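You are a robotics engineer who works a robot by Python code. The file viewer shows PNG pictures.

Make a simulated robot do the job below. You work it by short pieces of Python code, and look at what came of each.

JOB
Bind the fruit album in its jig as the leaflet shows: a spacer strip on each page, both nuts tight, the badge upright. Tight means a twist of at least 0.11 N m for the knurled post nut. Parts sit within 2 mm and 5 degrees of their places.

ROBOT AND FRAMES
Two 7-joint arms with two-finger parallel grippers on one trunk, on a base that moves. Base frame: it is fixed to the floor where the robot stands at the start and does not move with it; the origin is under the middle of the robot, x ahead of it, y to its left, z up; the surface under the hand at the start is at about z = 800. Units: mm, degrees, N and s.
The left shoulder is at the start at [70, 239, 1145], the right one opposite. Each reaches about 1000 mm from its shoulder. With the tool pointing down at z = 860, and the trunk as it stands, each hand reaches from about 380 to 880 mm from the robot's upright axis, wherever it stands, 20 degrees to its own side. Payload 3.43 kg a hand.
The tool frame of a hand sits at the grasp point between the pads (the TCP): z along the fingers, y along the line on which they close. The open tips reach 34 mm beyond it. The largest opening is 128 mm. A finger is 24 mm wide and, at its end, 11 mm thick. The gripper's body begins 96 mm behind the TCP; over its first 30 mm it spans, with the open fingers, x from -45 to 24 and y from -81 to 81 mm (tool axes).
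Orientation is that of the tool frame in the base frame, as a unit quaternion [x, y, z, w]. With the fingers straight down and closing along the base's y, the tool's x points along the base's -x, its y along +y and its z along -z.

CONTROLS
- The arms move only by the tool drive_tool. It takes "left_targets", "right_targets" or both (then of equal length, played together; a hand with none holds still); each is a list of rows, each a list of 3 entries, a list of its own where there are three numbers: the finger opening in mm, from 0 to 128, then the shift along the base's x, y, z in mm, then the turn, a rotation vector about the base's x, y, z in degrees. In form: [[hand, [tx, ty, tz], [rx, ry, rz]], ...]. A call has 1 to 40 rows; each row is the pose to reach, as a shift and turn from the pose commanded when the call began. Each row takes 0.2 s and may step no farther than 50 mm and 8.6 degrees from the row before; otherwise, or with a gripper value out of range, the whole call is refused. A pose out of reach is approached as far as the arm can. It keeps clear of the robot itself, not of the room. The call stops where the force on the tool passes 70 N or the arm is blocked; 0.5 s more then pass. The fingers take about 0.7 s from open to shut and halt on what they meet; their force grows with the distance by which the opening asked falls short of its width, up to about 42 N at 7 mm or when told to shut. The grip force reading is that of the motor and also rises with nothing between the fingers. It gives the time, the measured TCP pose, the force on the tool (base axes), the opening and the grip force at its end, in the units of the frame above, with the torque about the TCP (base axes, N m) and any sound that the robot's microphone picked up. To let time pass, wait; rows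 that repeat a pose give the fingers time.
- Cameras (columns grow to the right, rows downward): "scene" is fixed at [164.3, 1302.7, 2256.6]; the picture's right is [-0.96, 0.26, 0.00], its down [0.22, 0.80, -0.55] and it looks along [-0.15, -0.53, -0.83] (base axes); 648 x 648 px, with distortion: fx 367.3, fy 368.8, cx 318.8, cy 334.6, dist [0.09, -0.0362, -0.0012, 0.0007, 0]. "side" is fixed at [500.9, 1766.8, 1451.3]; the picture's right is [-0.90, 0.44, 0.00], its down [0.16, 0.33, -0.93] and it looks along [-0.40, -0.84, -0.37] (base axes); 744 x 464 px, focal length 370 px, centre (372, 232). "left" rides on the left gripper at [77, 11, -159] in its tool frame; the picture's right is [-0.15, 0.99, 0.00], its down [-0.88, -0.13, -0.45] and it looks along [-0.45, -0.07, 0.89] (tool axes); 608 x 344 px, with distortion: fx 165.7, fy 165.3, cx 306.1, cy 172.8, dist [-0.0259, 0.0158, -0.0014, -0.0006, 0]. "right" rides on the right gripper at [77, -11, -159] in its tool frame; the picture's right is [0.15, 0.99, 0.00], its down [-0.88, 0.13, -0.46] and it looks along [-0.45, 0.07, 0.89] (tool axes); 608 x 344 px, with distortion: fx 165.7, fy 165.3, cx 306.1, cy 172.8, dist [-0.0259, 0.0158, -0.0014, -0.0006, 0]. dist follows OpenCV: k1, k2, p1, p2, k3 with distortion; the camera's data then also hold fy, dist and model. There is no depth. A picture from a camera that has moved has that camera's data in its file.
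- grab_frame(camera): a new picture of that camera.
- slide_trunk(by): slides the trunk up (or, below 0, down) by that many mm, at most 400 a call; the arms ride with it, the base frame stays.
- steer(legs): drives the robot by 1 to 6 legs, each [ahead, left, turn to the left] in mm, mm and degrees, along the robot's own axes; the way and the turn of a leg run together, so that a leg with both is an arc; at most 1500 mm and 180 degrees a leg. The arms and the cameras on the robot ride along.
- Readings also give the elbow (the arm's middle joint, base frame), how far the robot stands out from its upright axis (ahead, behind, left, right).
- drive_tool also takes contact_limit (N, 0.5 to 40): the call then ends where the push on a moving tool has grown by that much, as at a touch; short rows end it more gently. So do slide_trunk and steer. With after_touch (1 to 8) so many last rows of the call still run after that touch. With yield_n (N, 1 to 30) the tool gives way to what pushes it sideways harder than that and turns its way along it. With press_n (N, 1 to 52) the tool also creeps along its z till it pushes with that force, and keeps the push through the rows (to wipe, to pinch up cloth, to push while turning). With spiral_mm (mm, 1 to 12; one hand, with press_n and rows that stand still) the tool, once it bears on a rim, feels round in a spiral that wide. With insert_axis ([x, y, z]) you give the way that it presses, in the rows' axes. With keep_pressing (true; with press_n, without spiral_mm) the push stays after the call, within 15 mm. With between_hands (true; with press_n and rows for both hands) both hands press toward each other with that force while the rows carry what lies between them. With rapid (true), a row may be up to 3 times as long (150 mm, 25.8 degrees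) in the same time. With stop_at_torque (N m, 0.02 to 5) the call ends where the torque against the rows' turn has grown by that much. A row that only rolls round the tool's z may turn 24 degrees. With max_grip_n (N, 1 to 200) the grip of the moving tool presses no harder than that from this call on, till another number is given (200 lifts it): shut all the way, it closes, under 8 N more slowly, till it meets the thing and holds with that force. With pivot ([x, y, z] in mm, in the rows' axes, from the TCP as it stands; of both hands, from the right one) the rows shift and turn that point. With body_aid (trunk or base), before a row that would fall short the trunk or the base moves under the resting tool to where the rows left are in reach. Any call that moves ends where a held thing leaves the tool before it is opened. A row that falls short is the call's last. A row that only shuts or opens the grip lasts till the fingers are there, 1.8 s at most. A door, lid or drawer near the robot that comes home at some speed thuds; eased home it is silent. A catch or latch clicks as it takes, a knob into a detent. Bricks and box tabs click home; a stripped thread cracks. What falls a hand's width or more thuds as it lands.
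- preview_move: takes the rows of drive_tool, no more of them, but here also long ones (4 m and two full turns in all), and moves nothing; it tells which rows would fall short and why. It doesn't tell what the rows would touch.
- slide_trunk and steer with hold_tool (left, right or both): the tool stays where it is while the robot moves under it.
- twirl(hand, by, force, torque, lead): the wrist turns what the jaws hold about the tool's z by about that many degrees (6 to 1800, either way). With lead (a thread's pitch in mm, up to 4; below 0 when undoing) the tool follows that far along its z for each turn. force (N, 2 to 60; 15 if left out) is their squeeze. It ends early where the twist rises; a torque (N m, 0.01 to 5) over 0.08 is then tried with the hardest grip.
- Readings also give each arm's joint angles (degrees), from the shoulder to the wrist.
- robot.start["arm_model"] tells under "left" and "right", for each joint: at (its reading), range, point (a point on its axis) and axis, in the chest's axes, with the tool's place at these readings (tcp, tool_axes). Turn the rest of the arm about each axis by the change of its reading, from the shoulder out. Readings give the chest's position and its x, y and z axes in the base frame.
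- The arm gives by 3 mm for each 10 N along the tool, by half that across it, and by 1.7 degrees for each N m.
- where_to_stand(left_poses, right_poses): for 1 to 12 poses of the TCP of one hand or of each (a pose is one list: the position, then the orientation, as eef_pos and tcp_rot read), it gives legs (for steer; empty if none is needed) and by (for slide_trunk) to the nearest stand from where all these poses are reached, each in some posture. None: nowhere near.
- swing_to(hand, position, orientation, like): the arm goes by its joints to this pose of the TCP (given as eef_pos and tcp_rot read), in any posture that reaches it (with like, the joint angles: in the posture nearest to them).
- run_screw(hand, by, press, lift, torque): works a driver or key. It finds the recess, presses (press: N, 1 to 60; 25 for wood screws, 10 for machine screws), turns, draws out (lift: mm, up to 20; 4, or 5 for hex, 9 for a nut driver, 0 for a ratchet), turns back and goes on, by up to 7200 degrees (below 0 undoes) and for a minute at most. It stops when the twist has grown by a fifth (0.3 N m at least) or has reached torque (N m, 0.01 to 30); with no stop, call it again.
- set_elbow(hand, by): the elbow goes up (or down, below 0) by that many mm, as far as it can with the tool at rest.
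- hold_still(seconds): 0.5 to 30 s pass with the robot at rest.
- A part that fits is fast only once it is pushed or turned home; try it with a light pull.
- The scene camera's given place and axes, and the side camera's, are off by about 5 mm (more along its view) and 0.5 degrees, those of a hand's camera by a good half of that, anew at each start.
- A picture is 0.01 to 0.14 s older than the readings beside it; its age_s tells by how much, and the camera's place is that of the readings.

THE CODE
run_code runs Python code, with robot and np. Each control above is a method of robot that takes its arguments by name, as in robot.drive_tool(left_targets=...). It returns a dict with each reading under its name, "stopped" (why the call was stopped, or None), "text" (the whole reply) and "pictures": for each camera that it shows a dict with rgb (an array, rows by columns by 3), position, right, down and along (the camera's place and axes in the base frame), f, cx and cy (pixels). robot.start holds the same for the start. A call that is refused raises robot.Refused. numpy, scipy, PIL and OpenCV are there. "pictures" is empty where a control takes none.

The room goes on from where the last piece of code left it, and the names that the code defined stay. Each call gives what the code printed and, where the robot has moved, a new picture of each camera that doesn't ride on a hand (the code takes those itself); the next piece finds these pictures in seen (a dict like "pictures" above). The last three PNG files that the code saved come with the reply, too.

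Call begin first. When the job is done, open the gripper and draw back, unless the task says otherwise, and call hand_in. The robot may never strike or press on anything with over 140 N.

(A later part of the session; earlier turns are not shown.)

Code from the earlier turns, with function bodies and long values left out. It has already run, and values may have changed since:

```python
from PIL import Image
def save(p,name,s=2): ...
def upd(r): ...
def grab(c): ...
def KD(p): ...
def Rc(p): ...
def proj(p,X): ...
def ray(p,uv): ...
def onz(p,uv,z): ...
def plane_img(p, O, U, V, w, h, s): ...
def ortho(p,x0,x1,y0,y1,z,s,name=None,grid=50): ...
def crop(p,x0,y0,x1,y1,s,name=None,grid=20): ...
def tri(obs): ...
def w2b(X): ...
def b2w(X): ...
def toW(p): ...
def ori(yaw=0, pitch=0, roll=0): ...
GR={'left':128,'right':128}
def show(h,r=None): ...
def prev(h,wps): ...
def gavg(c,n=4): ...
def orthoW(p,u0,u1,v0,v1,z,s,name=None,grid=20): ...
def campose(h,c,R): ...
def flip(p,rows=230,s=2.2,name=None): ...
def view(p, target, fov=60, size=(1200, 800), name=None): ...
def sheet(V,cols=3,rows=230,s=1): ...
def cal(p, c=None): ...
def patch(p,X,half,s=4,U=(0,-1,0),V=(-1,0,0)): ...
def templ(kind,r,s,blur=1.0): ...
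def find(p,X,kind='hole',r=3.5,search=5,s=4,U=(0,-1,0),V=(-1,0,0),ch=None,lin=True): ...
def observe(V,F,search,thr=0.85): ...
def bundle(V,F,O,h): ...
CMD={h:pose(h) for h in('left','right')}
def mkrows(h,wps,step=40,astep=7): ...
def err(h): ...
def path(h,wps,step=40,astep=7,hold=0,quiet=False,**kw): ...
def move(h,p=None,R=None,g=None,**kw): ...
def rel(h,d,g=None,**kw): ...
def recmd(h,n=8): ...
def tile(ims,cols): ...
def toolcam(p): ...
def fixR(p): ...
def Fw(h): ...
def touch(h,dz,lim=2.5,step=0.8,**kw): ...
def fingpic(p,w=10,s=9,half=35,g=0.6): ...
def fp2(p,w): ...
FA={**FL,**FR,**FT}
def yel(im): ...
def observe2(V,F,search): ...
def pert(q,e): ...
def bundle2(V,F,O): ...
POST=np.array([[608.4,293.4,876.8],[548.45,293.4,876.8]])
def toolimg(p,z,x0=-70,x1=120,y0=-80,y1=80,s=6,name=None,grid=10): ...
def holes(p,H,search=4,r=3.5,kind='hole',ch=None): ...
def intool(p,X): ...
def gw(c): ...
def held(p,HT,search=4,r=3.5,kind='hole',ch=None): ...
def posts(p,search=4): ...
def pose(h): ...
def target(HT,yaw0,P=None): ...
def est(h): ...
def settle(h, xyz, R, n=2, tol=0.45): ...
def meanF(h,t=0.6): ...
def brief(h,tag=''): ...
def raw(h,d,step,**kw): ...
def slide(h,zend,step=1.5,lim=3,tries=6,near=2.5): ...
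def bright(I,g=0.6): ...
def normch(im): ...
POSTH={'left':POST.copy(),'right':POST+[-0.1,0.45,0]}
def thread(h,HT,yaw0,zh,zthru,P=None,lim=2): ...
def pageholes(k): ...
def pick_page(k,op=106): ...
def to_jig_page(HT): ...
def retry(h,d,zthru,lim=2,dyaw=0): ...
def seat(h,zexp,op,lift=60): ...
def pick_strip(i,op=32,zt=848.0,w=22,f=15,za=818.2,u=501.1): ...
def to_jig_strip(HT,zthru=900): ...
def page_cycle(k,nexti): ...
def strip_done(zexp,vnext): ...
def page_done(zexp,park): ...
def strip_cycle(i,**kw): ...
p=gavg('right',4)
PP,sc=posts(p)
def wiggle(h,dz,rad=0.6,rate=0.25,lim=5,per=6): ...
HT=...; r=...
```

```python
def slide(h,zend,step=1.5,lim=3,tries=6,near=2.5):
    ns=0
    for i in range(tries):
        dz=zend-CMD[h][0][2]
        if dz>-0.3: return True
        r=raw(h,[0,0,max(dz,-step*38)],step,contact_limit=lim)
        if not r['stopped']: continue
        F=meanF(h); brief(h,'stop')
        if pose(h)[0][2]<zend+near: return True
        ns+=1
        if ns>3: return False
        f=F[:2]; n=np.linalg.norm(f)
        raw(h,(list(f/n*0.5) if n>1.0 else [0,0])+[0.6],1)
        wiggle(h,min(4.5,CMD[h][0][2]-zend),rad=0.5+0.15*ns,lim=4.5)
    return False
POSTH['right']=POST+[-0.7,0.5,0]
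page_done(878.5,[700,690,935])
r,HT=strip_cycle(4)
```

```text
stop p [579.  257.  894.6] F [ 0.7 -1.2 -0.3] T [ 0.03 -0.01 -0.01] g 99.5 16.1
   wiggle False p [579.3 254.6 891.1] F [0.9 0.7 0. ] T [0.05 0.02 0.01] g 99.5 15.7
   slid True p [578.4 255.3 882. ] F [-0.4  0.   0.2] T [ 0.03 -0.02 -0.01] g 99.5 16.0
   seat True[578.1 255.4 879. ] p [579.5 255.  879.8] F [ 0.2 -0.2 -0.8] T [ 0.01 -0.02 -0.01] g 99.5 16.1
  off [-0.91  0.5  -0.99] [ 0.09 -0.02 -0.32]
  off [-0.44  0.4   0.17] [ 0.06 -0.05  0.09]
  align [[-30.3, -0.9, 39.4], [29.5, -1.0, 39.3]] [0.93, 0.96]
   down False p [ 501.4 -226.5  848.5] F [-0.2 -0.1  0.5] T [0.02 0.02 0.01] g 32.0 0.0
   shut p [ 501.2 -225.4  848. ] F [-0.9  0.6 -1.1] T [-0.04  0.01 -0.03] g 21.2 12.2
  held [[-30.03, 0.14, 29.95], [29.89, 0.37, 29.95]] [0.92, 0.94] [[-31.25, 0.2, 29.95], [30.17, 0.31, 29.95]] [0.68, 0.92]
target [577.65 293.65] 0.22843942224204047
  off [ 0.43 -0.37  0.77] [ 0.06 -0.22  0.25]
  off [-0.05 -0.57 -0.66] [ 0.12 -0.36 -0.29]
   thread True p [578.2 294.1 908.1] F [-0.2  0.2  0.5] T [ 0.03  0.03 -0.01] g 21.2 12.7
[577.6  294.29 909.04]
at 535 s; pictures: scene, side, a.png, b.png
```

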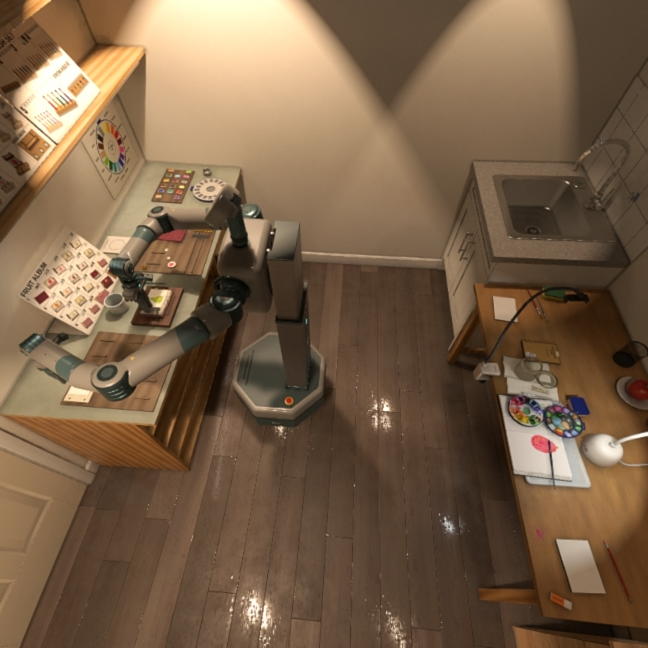

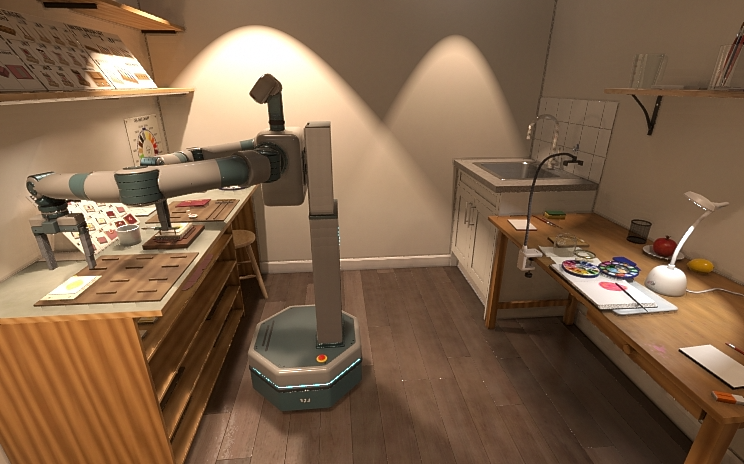

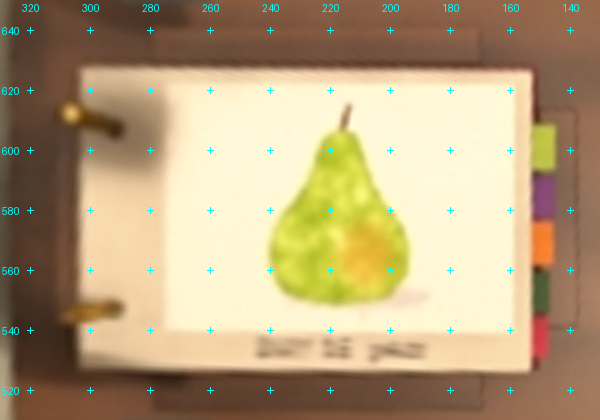

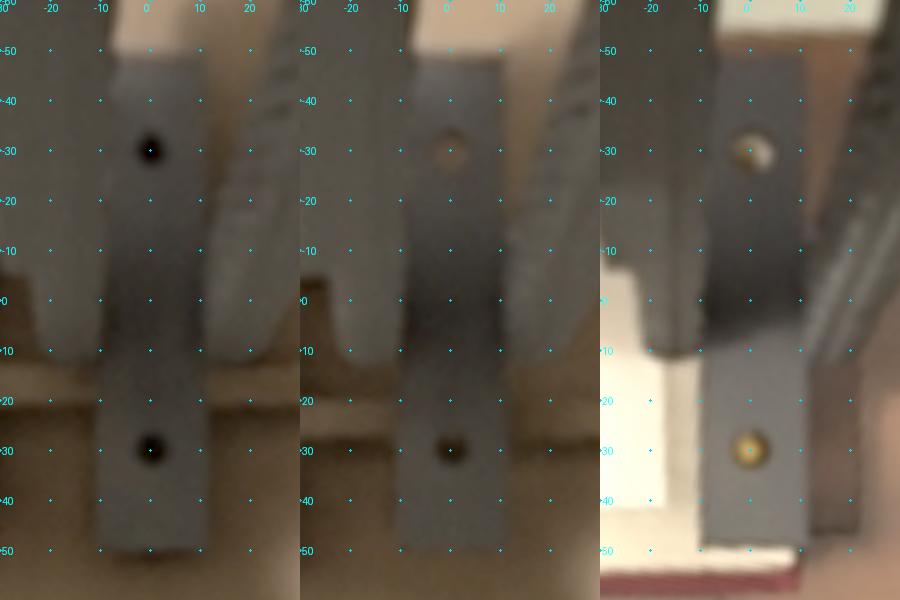

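```python
r=retry('right',[0,-0.9],900,dyaw=-0.4)
p=gavg('right',2);print(p['tcp']);bright(toolimg(p,HT[0][2],-60,60,-30,30,5),0.7).save('d.png')
if not r['stopped']:
    strip_done(885.5,-268)
    r,HT=page_cycle('le',5)
```

```text
retry False p [578.3 293.  900.2] F [-0.2 -0.2 -0.2] T [0.   0.02 0.  ] g 21.2 12.1
[577.46 294.1  899.93]
   slid True p [577.6 293.8 891. ] F [-0.5  0.1  0. ] T [ 0.    0.   -0.01] g 21.2 12.2
   seat True[578.1 294.2 884.8] p [577.3 292.4 885.8] F [-0.4  0.4  0.8] T [ 0.01 -0.01 -0.01] g 21.2 12.4
  align [[-36.8, -31.8, 40.8], [-36.8, 28.2, 40.9]] [0.99, 0.99] -0.02
  align [[-36.0, -31.0, 40.6], [-36.0, 28.9, 40.6]] [0.99, 0.99] 0.07
  align [[-36.4, -29.9, 40.9], [-36.5, 30.1, 41.0]] [0.99, 0.99] 0.11
   down False p [744.  690.3 845.6] F [-0.6  0.3  0.1] T [0.03 0.01 0.  ] g 106.4 0.0
   shut p [744.2 689.8 845.6] F [-0.3  0.1  0.6] T [ 0.03  0.   -0.02] g 99.0 15.8
  held [[-35.88, -30.5, 28.0], [-35.93, 29.65, 28.0]] [0.99, 0.99] [[-36.09, -30.51, 28.0], [-36.17, 29.72, 28.0]] [1.0, 1.0]
target [578.15 255.68] 90.0615581049446
  off [-0.99 -0.58 -0.47] [ 0.16  0.15 -0.04]
  off [ 0.26 -0.94  0.63] [0.22 0.14 0.08]
   thread False p [578.2 257.  899.2] F [-0.  -0.5 -0.3] T [ 0.02  0.05 -0.01] g 99.0 15.9
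[577.2  257.36 899.71]
at 572 s; pictures: scene, side, a.png, b.png, c.png
```

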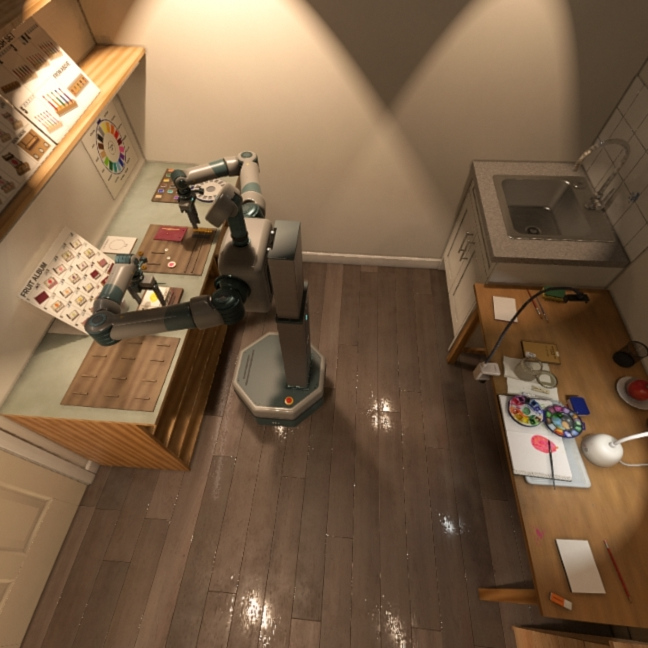

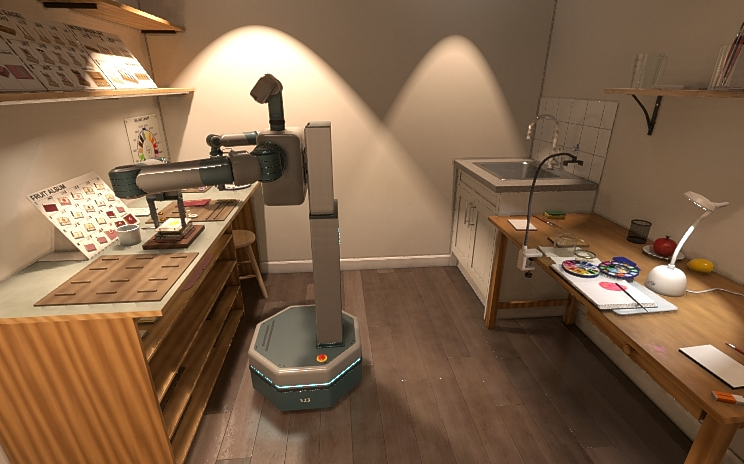

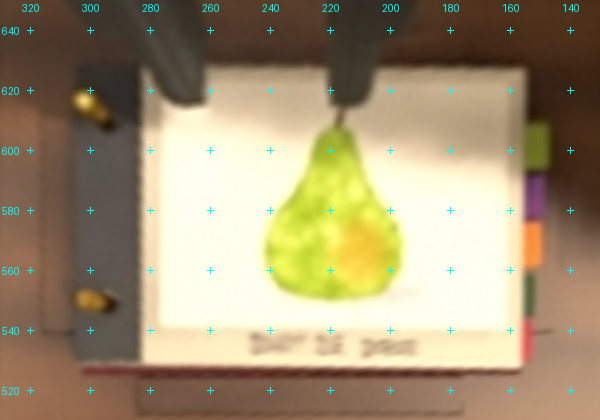

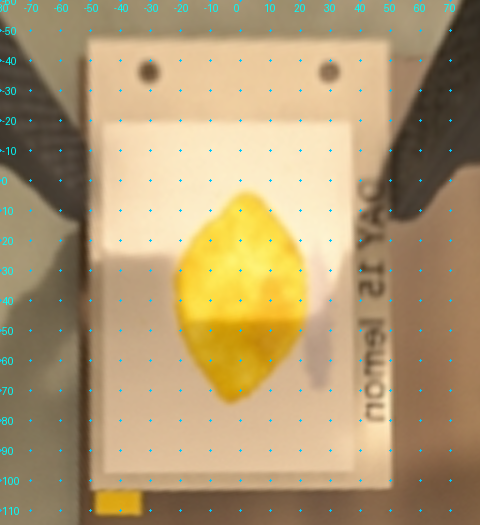

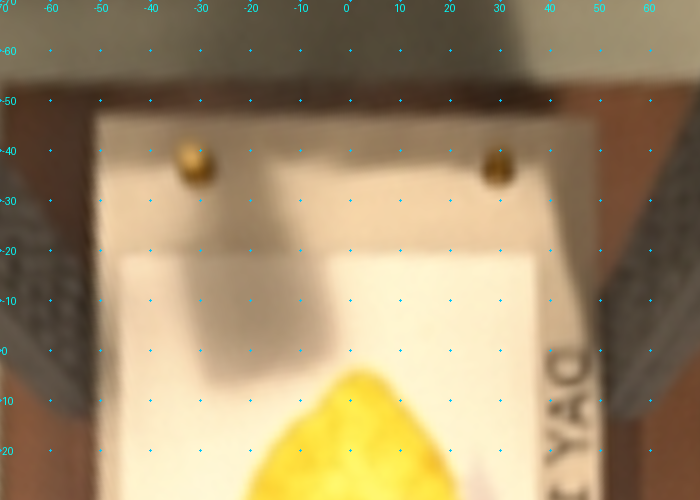

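```python
POSTH['right']=POST+[-0.7,0.2,0]
page_done(883.5,[600,600,935])
r,HT=strip_cycle(5)
```

```text
stop p [579.1 256.4 895. ] F [ 0.4 -0.6 -0.9] T [-0.02  0.02 -0.01] g 99.0 15.7
   wiggle False p [578.9 255.4 891.7] F [-0.4 -0.3 -0.3] T [ 0.04 -0.02 -0.01] g 99.0 16.1
   slid True p [579.8 257.2 889.5] F [ 0.3 -0.5  0.4] T [ 0.03 -0.02  0.03] g 99.0 15.6
   seat True[577.3 256.6 884. ] p [579.3 255.8 884.7] F [0.6 0.6 0.8] T [0.02 0.02 0.01] g 99.0 16.1
  off [ 0.37  0.8  -0.04] [-0.15  0.46 -0.09]
  off [-1.53 -0.39  1.08] [-0.13 -0.03  0.31]
  align [[-30.8, -1.6, 40.1], [29.2, -1.6, 40.0]] [0.91, 0.96]
   down False p [ 501.9 -268.5  845.3] F [ 0.5 -0.5  0.2] T [ 0.01  0.01 -0.02] g 32.3 0.1
   shut p [ 501.9 -268.9  845.3] F [ 1.   1.1 -0.1] T [-0.01 -0.04  0.04] g 20.9 12.5
  held [[-30.65, 0.34, 28.64], [29.01, 0.36, 28.64]] [0.92, 0.96] [[-32.62, 0.28, 28.64], [29.8, 0.41, 28.64]] [0.73, 0.87]
target [576.91 293.25] 0.01683442155622949
  off [1.54 1.96 0.26] [ 0.28 -0.02 -0.03]
  off [ 1.13  1.08 -0.14] [-0.16  0.01 -0.01]
   thread True p [575.4 292.5 906.2] F [-0.7 -0.3 -0.2] T [ 0.02 -0.02  0.01] g 20.9 12.3
[576.35 292.2  906.33]
at 607 s; pictures: scene, side, a.png, b.png
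```

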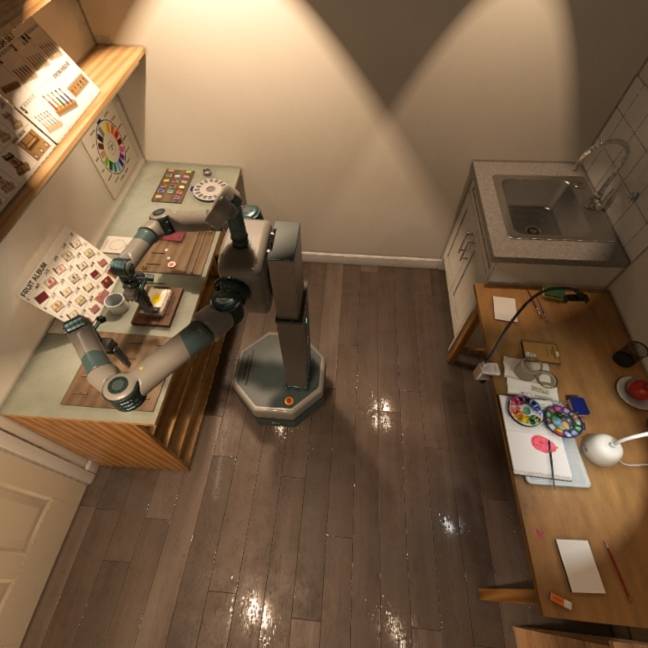

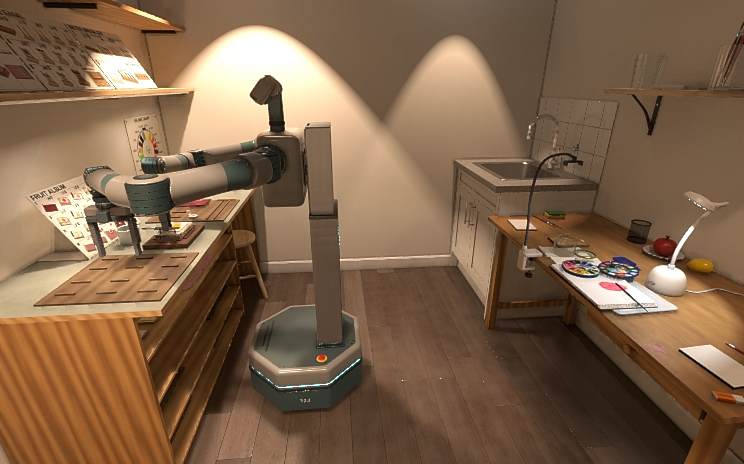

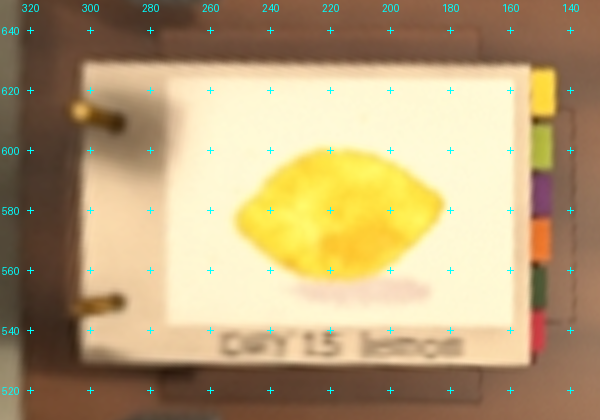

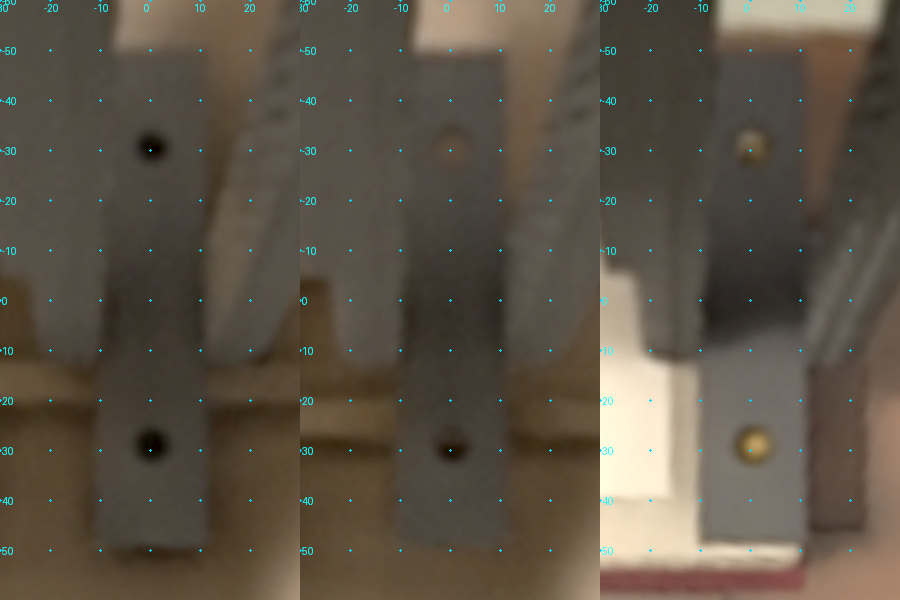

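```python
r=retry('right',[0.6,1.0],899,dyaw=0.1)
p=gavg('right',2);print(p['tcp']);bright(toolimg(p,HT[0][2],-60,60,-30,30,5),0.7).save('d.png')
if not r['stopped']:
    strip_done(890,-150)
```

```text
retry False p [577.  292.8 898.9] F [-0.1 -0.5 -0.1] T [-0.04 -0.08 -0.02] g 20.9 11.6
[577.05 292.67 899.76]
   slid True p [576.9 293.3 894. ] F [0.9 0.  0.5] T [-0.    0.01 -0.01] g 20.9 12.3
   seat True[577.2 292.8 889.4] p [576.9 292.5 890.9] F [-0.6  1.   0.5] T [-0.02  0.02  0.  ] g 20.9 12.2
at 622 s; pictures: scene, side, d.png, a.png
```

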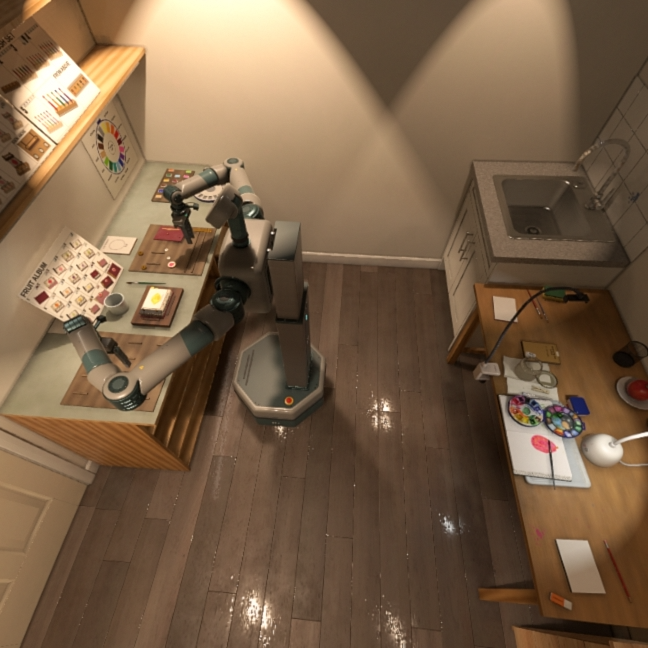

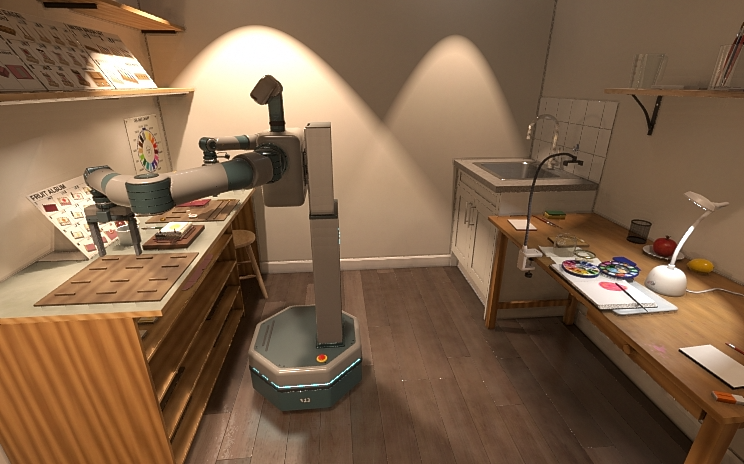

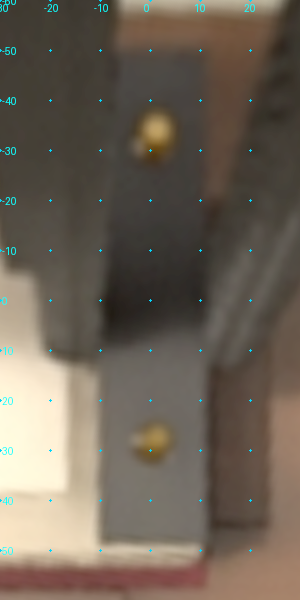

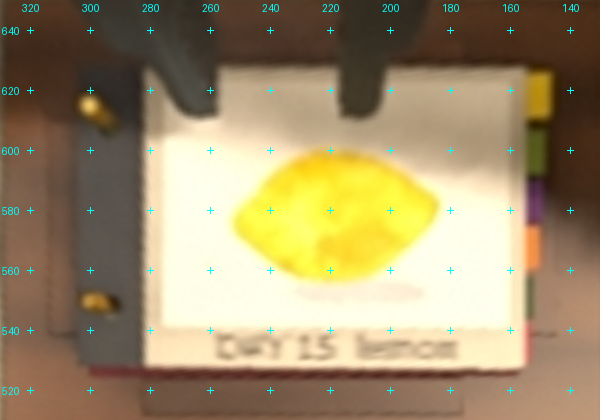

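```python
R=ori(0,68)
pl_=campose('left',[420,262,908],R); print(pl_)
wp=[([600,400,960],ori(30,10),60),(pl_+[0,0,35],R,None),(pl_,R,None)]
prev('left',wp)
path('left',wp[:2],quiet=True);move('left',pl_,hold=1)
S1=gavg('left',4)
view(cal(S1),[528,245,845],85,(1400,600),'a.png')
Image.fromarray(plane_img(cal(S1),[528.3,320,885],[0,-1,0],[0,0,-1],190,65,7)).save('b.png')
```

```text
[596.27 251.   919.83]
every row is in reach
left t 627.2 p [596.1 252.7 918.8] ypr [-0.2 67.9 -0. ] F [-0.5 -0.3  0.1] T [-0.02  0.02  0.  ] g 59.6 0.0 J [98, 4, -130, 132, -160, 108, -41] 
   > left joints allow a turn about the tool's z of: [150.0, -220.0]
at 627 s; pictures: scene, side, a.png, b.png
```

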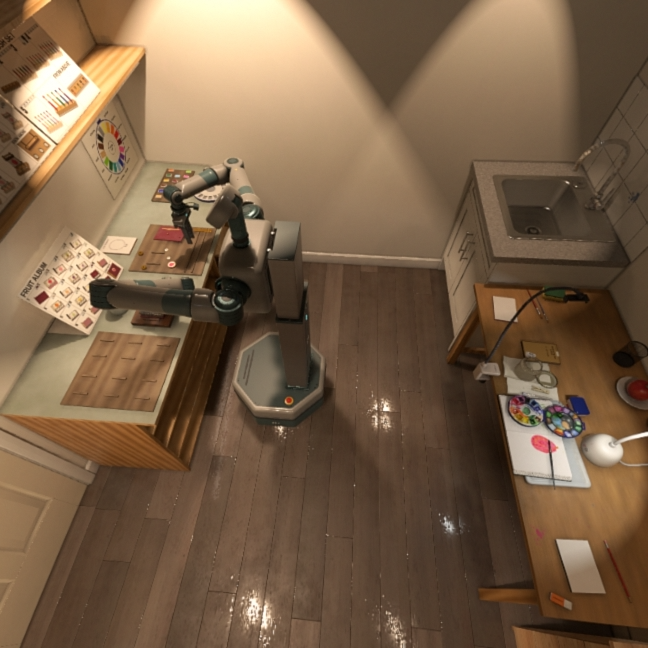

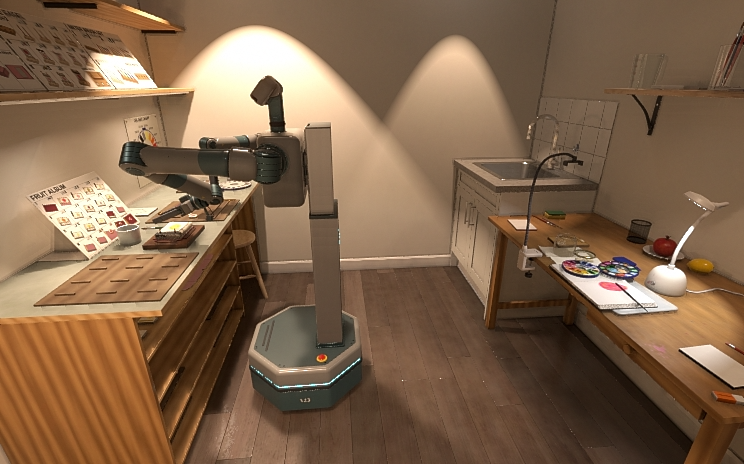

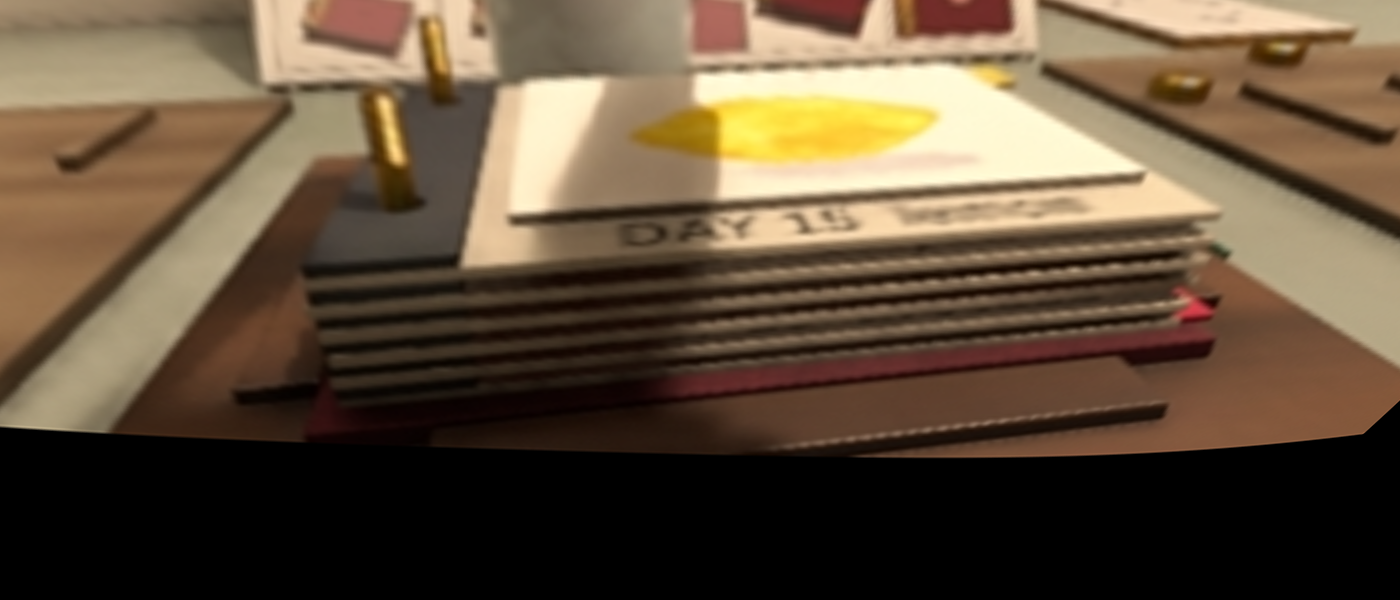

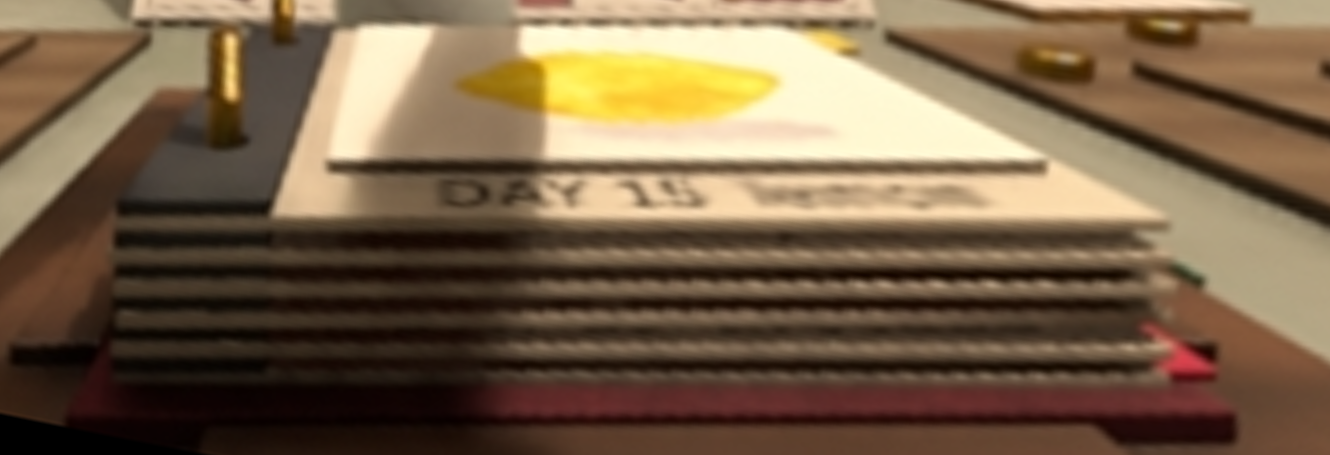

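```python
path('left',[(pl_+[0,0,35],R,None),([590,250,960],ori(30,10),None),([578.4,195,930],ori(90),114)],quiet=True)
p=settle('left',[578.4,195,900],ori(90))
p=gavg('left',3)
A=toolimg(p,p['tcp'][2]-857,-115,100,-100,100,3.5);B=toolimg(p,p['tcp'][2]-828.5,-115,100,-100,100,3.5)
tile([A,B],2).save('a.png');print(posts(p),p['tcp'])
```

```text
off [ 0.83  2.02 -0.18] [ 0.21 -0.34  0.02]
  off [-0.35 -0.45 -1.64] [-0.25  0.18  0.03]
(array([[   nan,    nan,    nan],
       [549.88, 290.5 , 876.8 ]]), [0, 0.32]) [576.18 195.37 899.53]
at 634 s; pictures: scene, side, a.png
```

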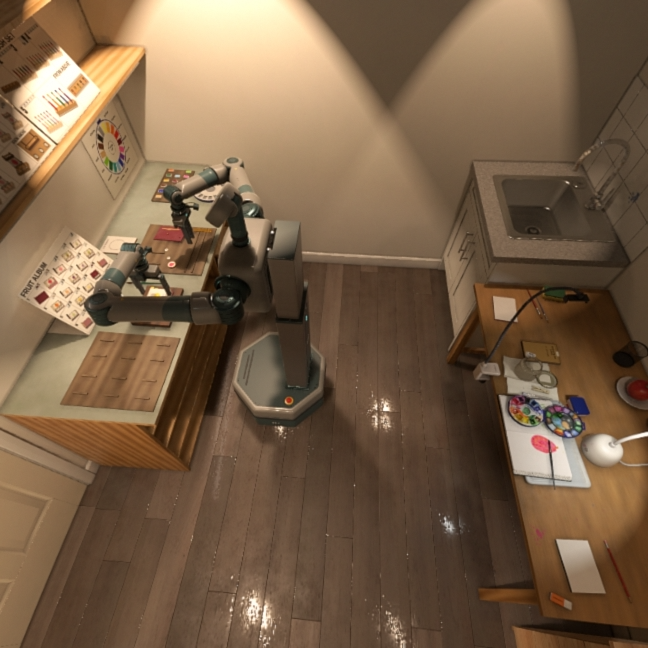

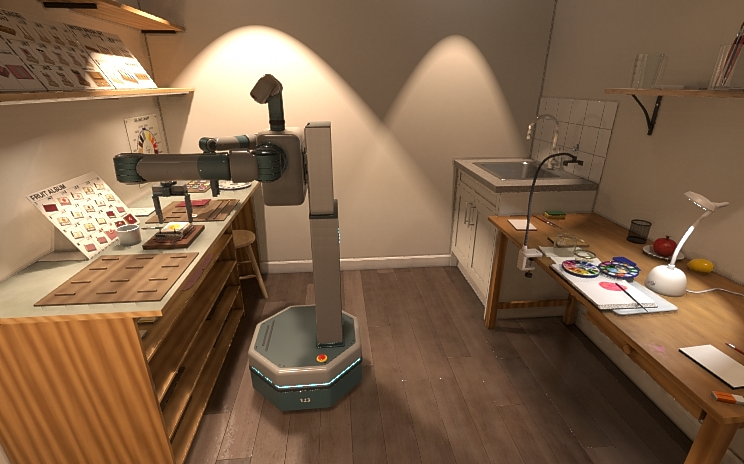

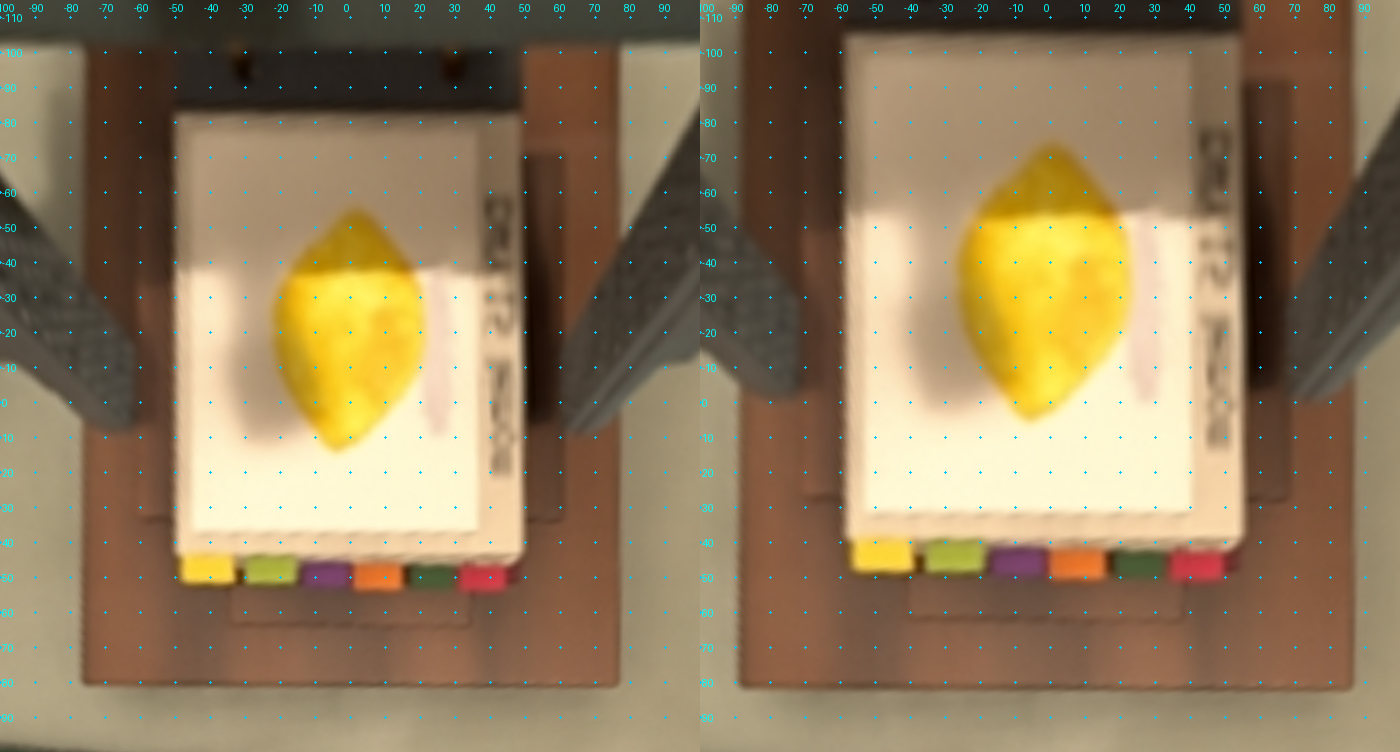

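```python
raw('left',[0.7,0,0],1)
r=raw('left',[0,0,865.3-CMD['left'][0][2]],1.5,contact_limit=2.5);brief('left',bool(r['stopped']))
if r['stopped']: raw('left',[0,0,0.8],1)
p=gavg('left',2);A=toolimg(p,p['tcp'][2]-828.5,-60,100,-100,100,3.3)
move('left',g=90,max_grip_n=6,hold=8);print(meanF('left'))
p=gavg('left',2);B=toolimg(p,p['tcp'][2]-828.5,-60,100,-100,100,3.3)
move('left',g=114,hold=4,quiet=True)
c=CMD['left'][0];path('left',[([c[0],c[1],930],None,None)],step=12,quiet=True)
move('left',[578,240,930],hold=1,quiet=True)
p=gavg('left',2);orthoW(cal(p),510,650,130,330,855.5,4,'b.png')
tile([A,B],2).save('a.png')
path('left',[([578,330,940],None,None),([600,620,940],ori(90),106)],quiet=True)
# cover survey
move('right',[660,-266,905],ori(-4),122,hold=2)
p=gavg('right',3);CH=np.array([FA['c0'][0],FA['c1'][0]]);CH[:,2]=824.1;print(holes(p,CH,ch=normch))
bright(orthoW(cal(p),570,790,-350,-180,825,4.5),0.8).save('c.png')
```

```text
False p [578.3 194.2 866.1] F [-0.6 -0.4  1. ] T [-0.   -0.02 -0.03] g 114.5 0.0
left t 642.7 p [578.  193.8 866.4] ypr [90. -0.  0.] F [-0.8 -0.4  0.9] T [ 0.01  0.   -0.01] g 100.0 3.8 J [89, 12, -100, 99, -93, 80, -2] 
   > left joints allow a turn about the tool's z of: [170.0, -170.0]
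[-0.21 -0.29  0.7 ]
right t 652.5 p [ 659.  -267.9  903.4] ypr [-4.1 -0.1  0.1] F [ 0.4  0.3 -0.3] T [-0.    0.01  0.  ] g 122.3 0.0 J [75, 62, -72, 85, -97, 93, -153] 
   > right joints allow a turn about the tool's z of: [320.0, -10.0]
(array([[ 610.75, -238.39,  824.1 ],
       [ 606.52, -298.02,  824.1 ]]), [0.95, 0.96])
at 652 s; pictures: scene, side, b.png, a.png, c.png
```

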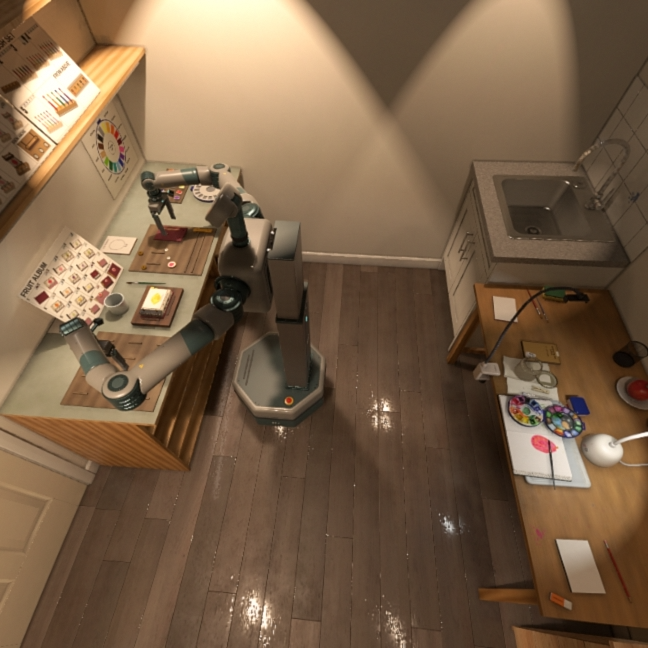

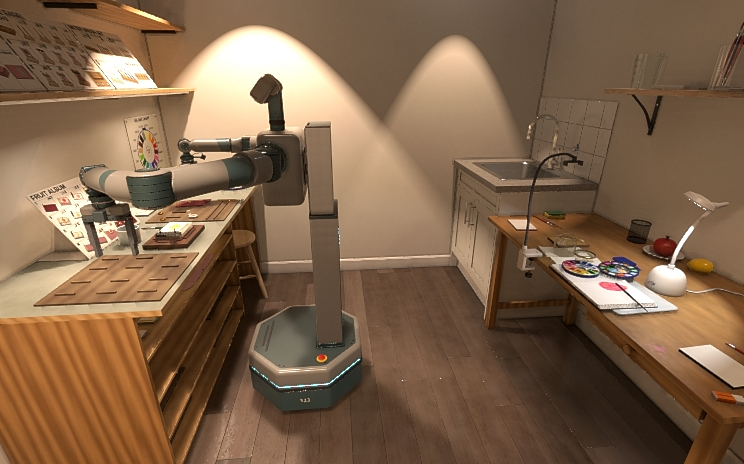

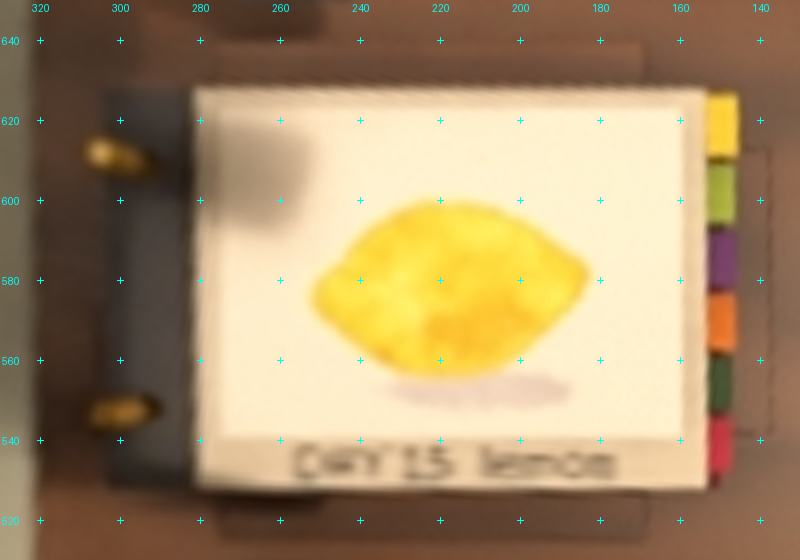

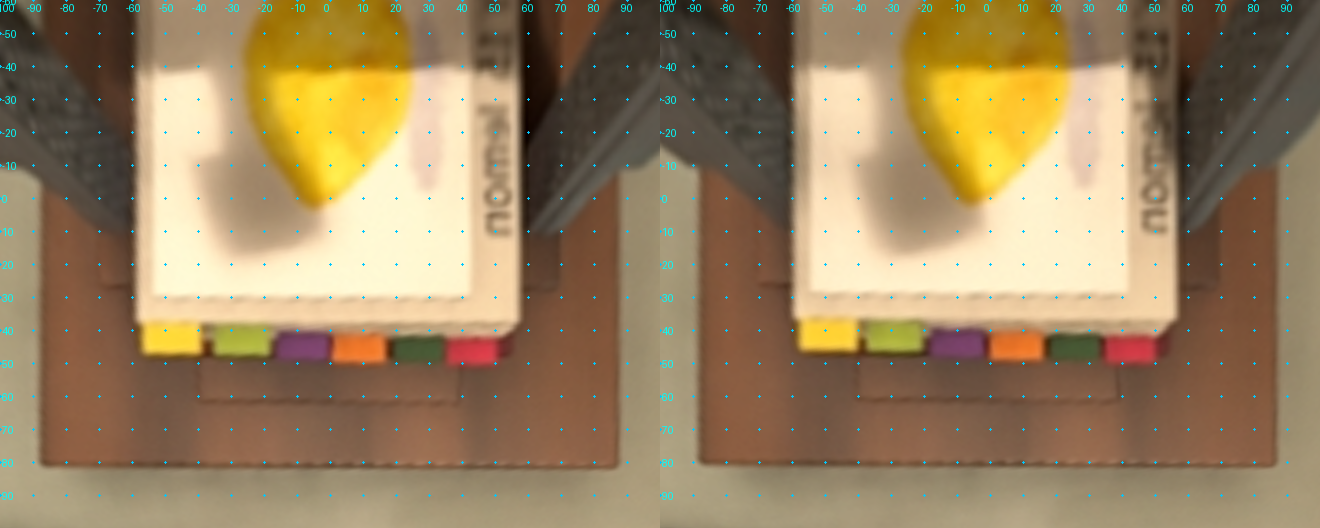

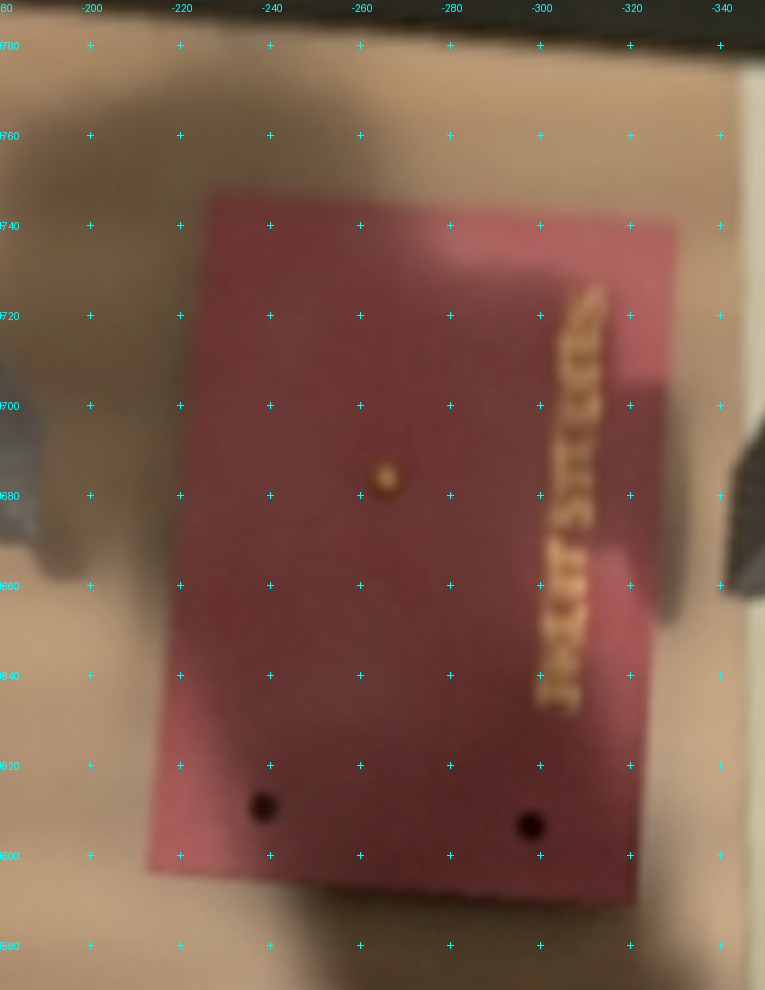

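```python
CV=[p]
R=ori(-90,55)
pr_=campose('right',[660,-120,900],R);print(pr_)
wp=[([660,-230,950],ori(-50,10),60),(pr_+[0,0,45],R,None),(pr_+[0,0,10],R,None)]
r=prev('right',wp)
```

```text
[ 671.   -294.41  871.88]
every row is in reach
at 652 s; pictures: scene, side
```

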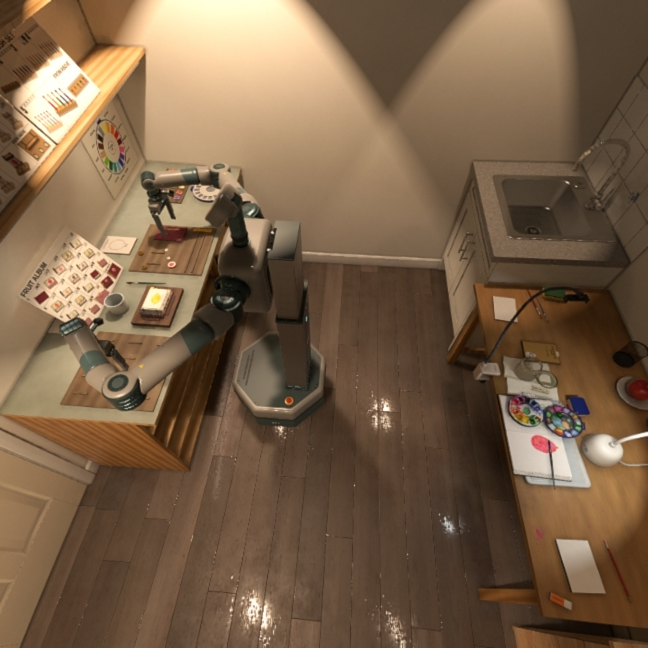

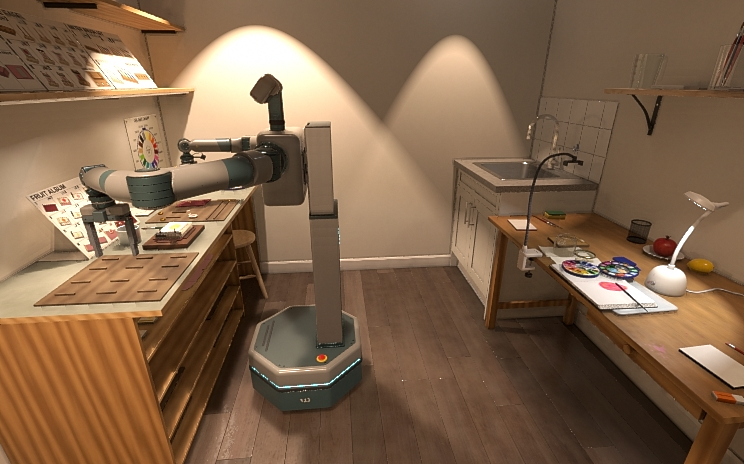

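```python
R=ori(-90,65)
pr_=campose('right',[660,-85,880],R);print(pr_)
wp=[([660,-230,950],ori(-50,10),60),(pr_+[0,0,45],R,None),(pr_,R,None)]
r=prev('right',wp)
if 'every row' in r['text']:
    path('right',wp[:2],quiet=True);move('right',pr_,hold=1,step=15)
    p=gavg('right',4);CV.append(p)
    bright(view(cal(p),[670,-220,818],80,(1400,600)),0.7).save('a.png')
```

```text
[ 671.   -261.64  882.59]
every row is in reach
right t 658.2 p [ 669.8 -262.7  883.1] ypr [-89.8  65.   -0.2] F [0.1 0.6 0.8] T [ 0.02 -0.    0.  ] g 62.3 0.1 J [90, 39, -119, 90, -129, 114, -37] 
   > right joints allow a turn about the tool's z of: [210.0, -140.0]
at 658 s; pictures: scene, side, a.png
```

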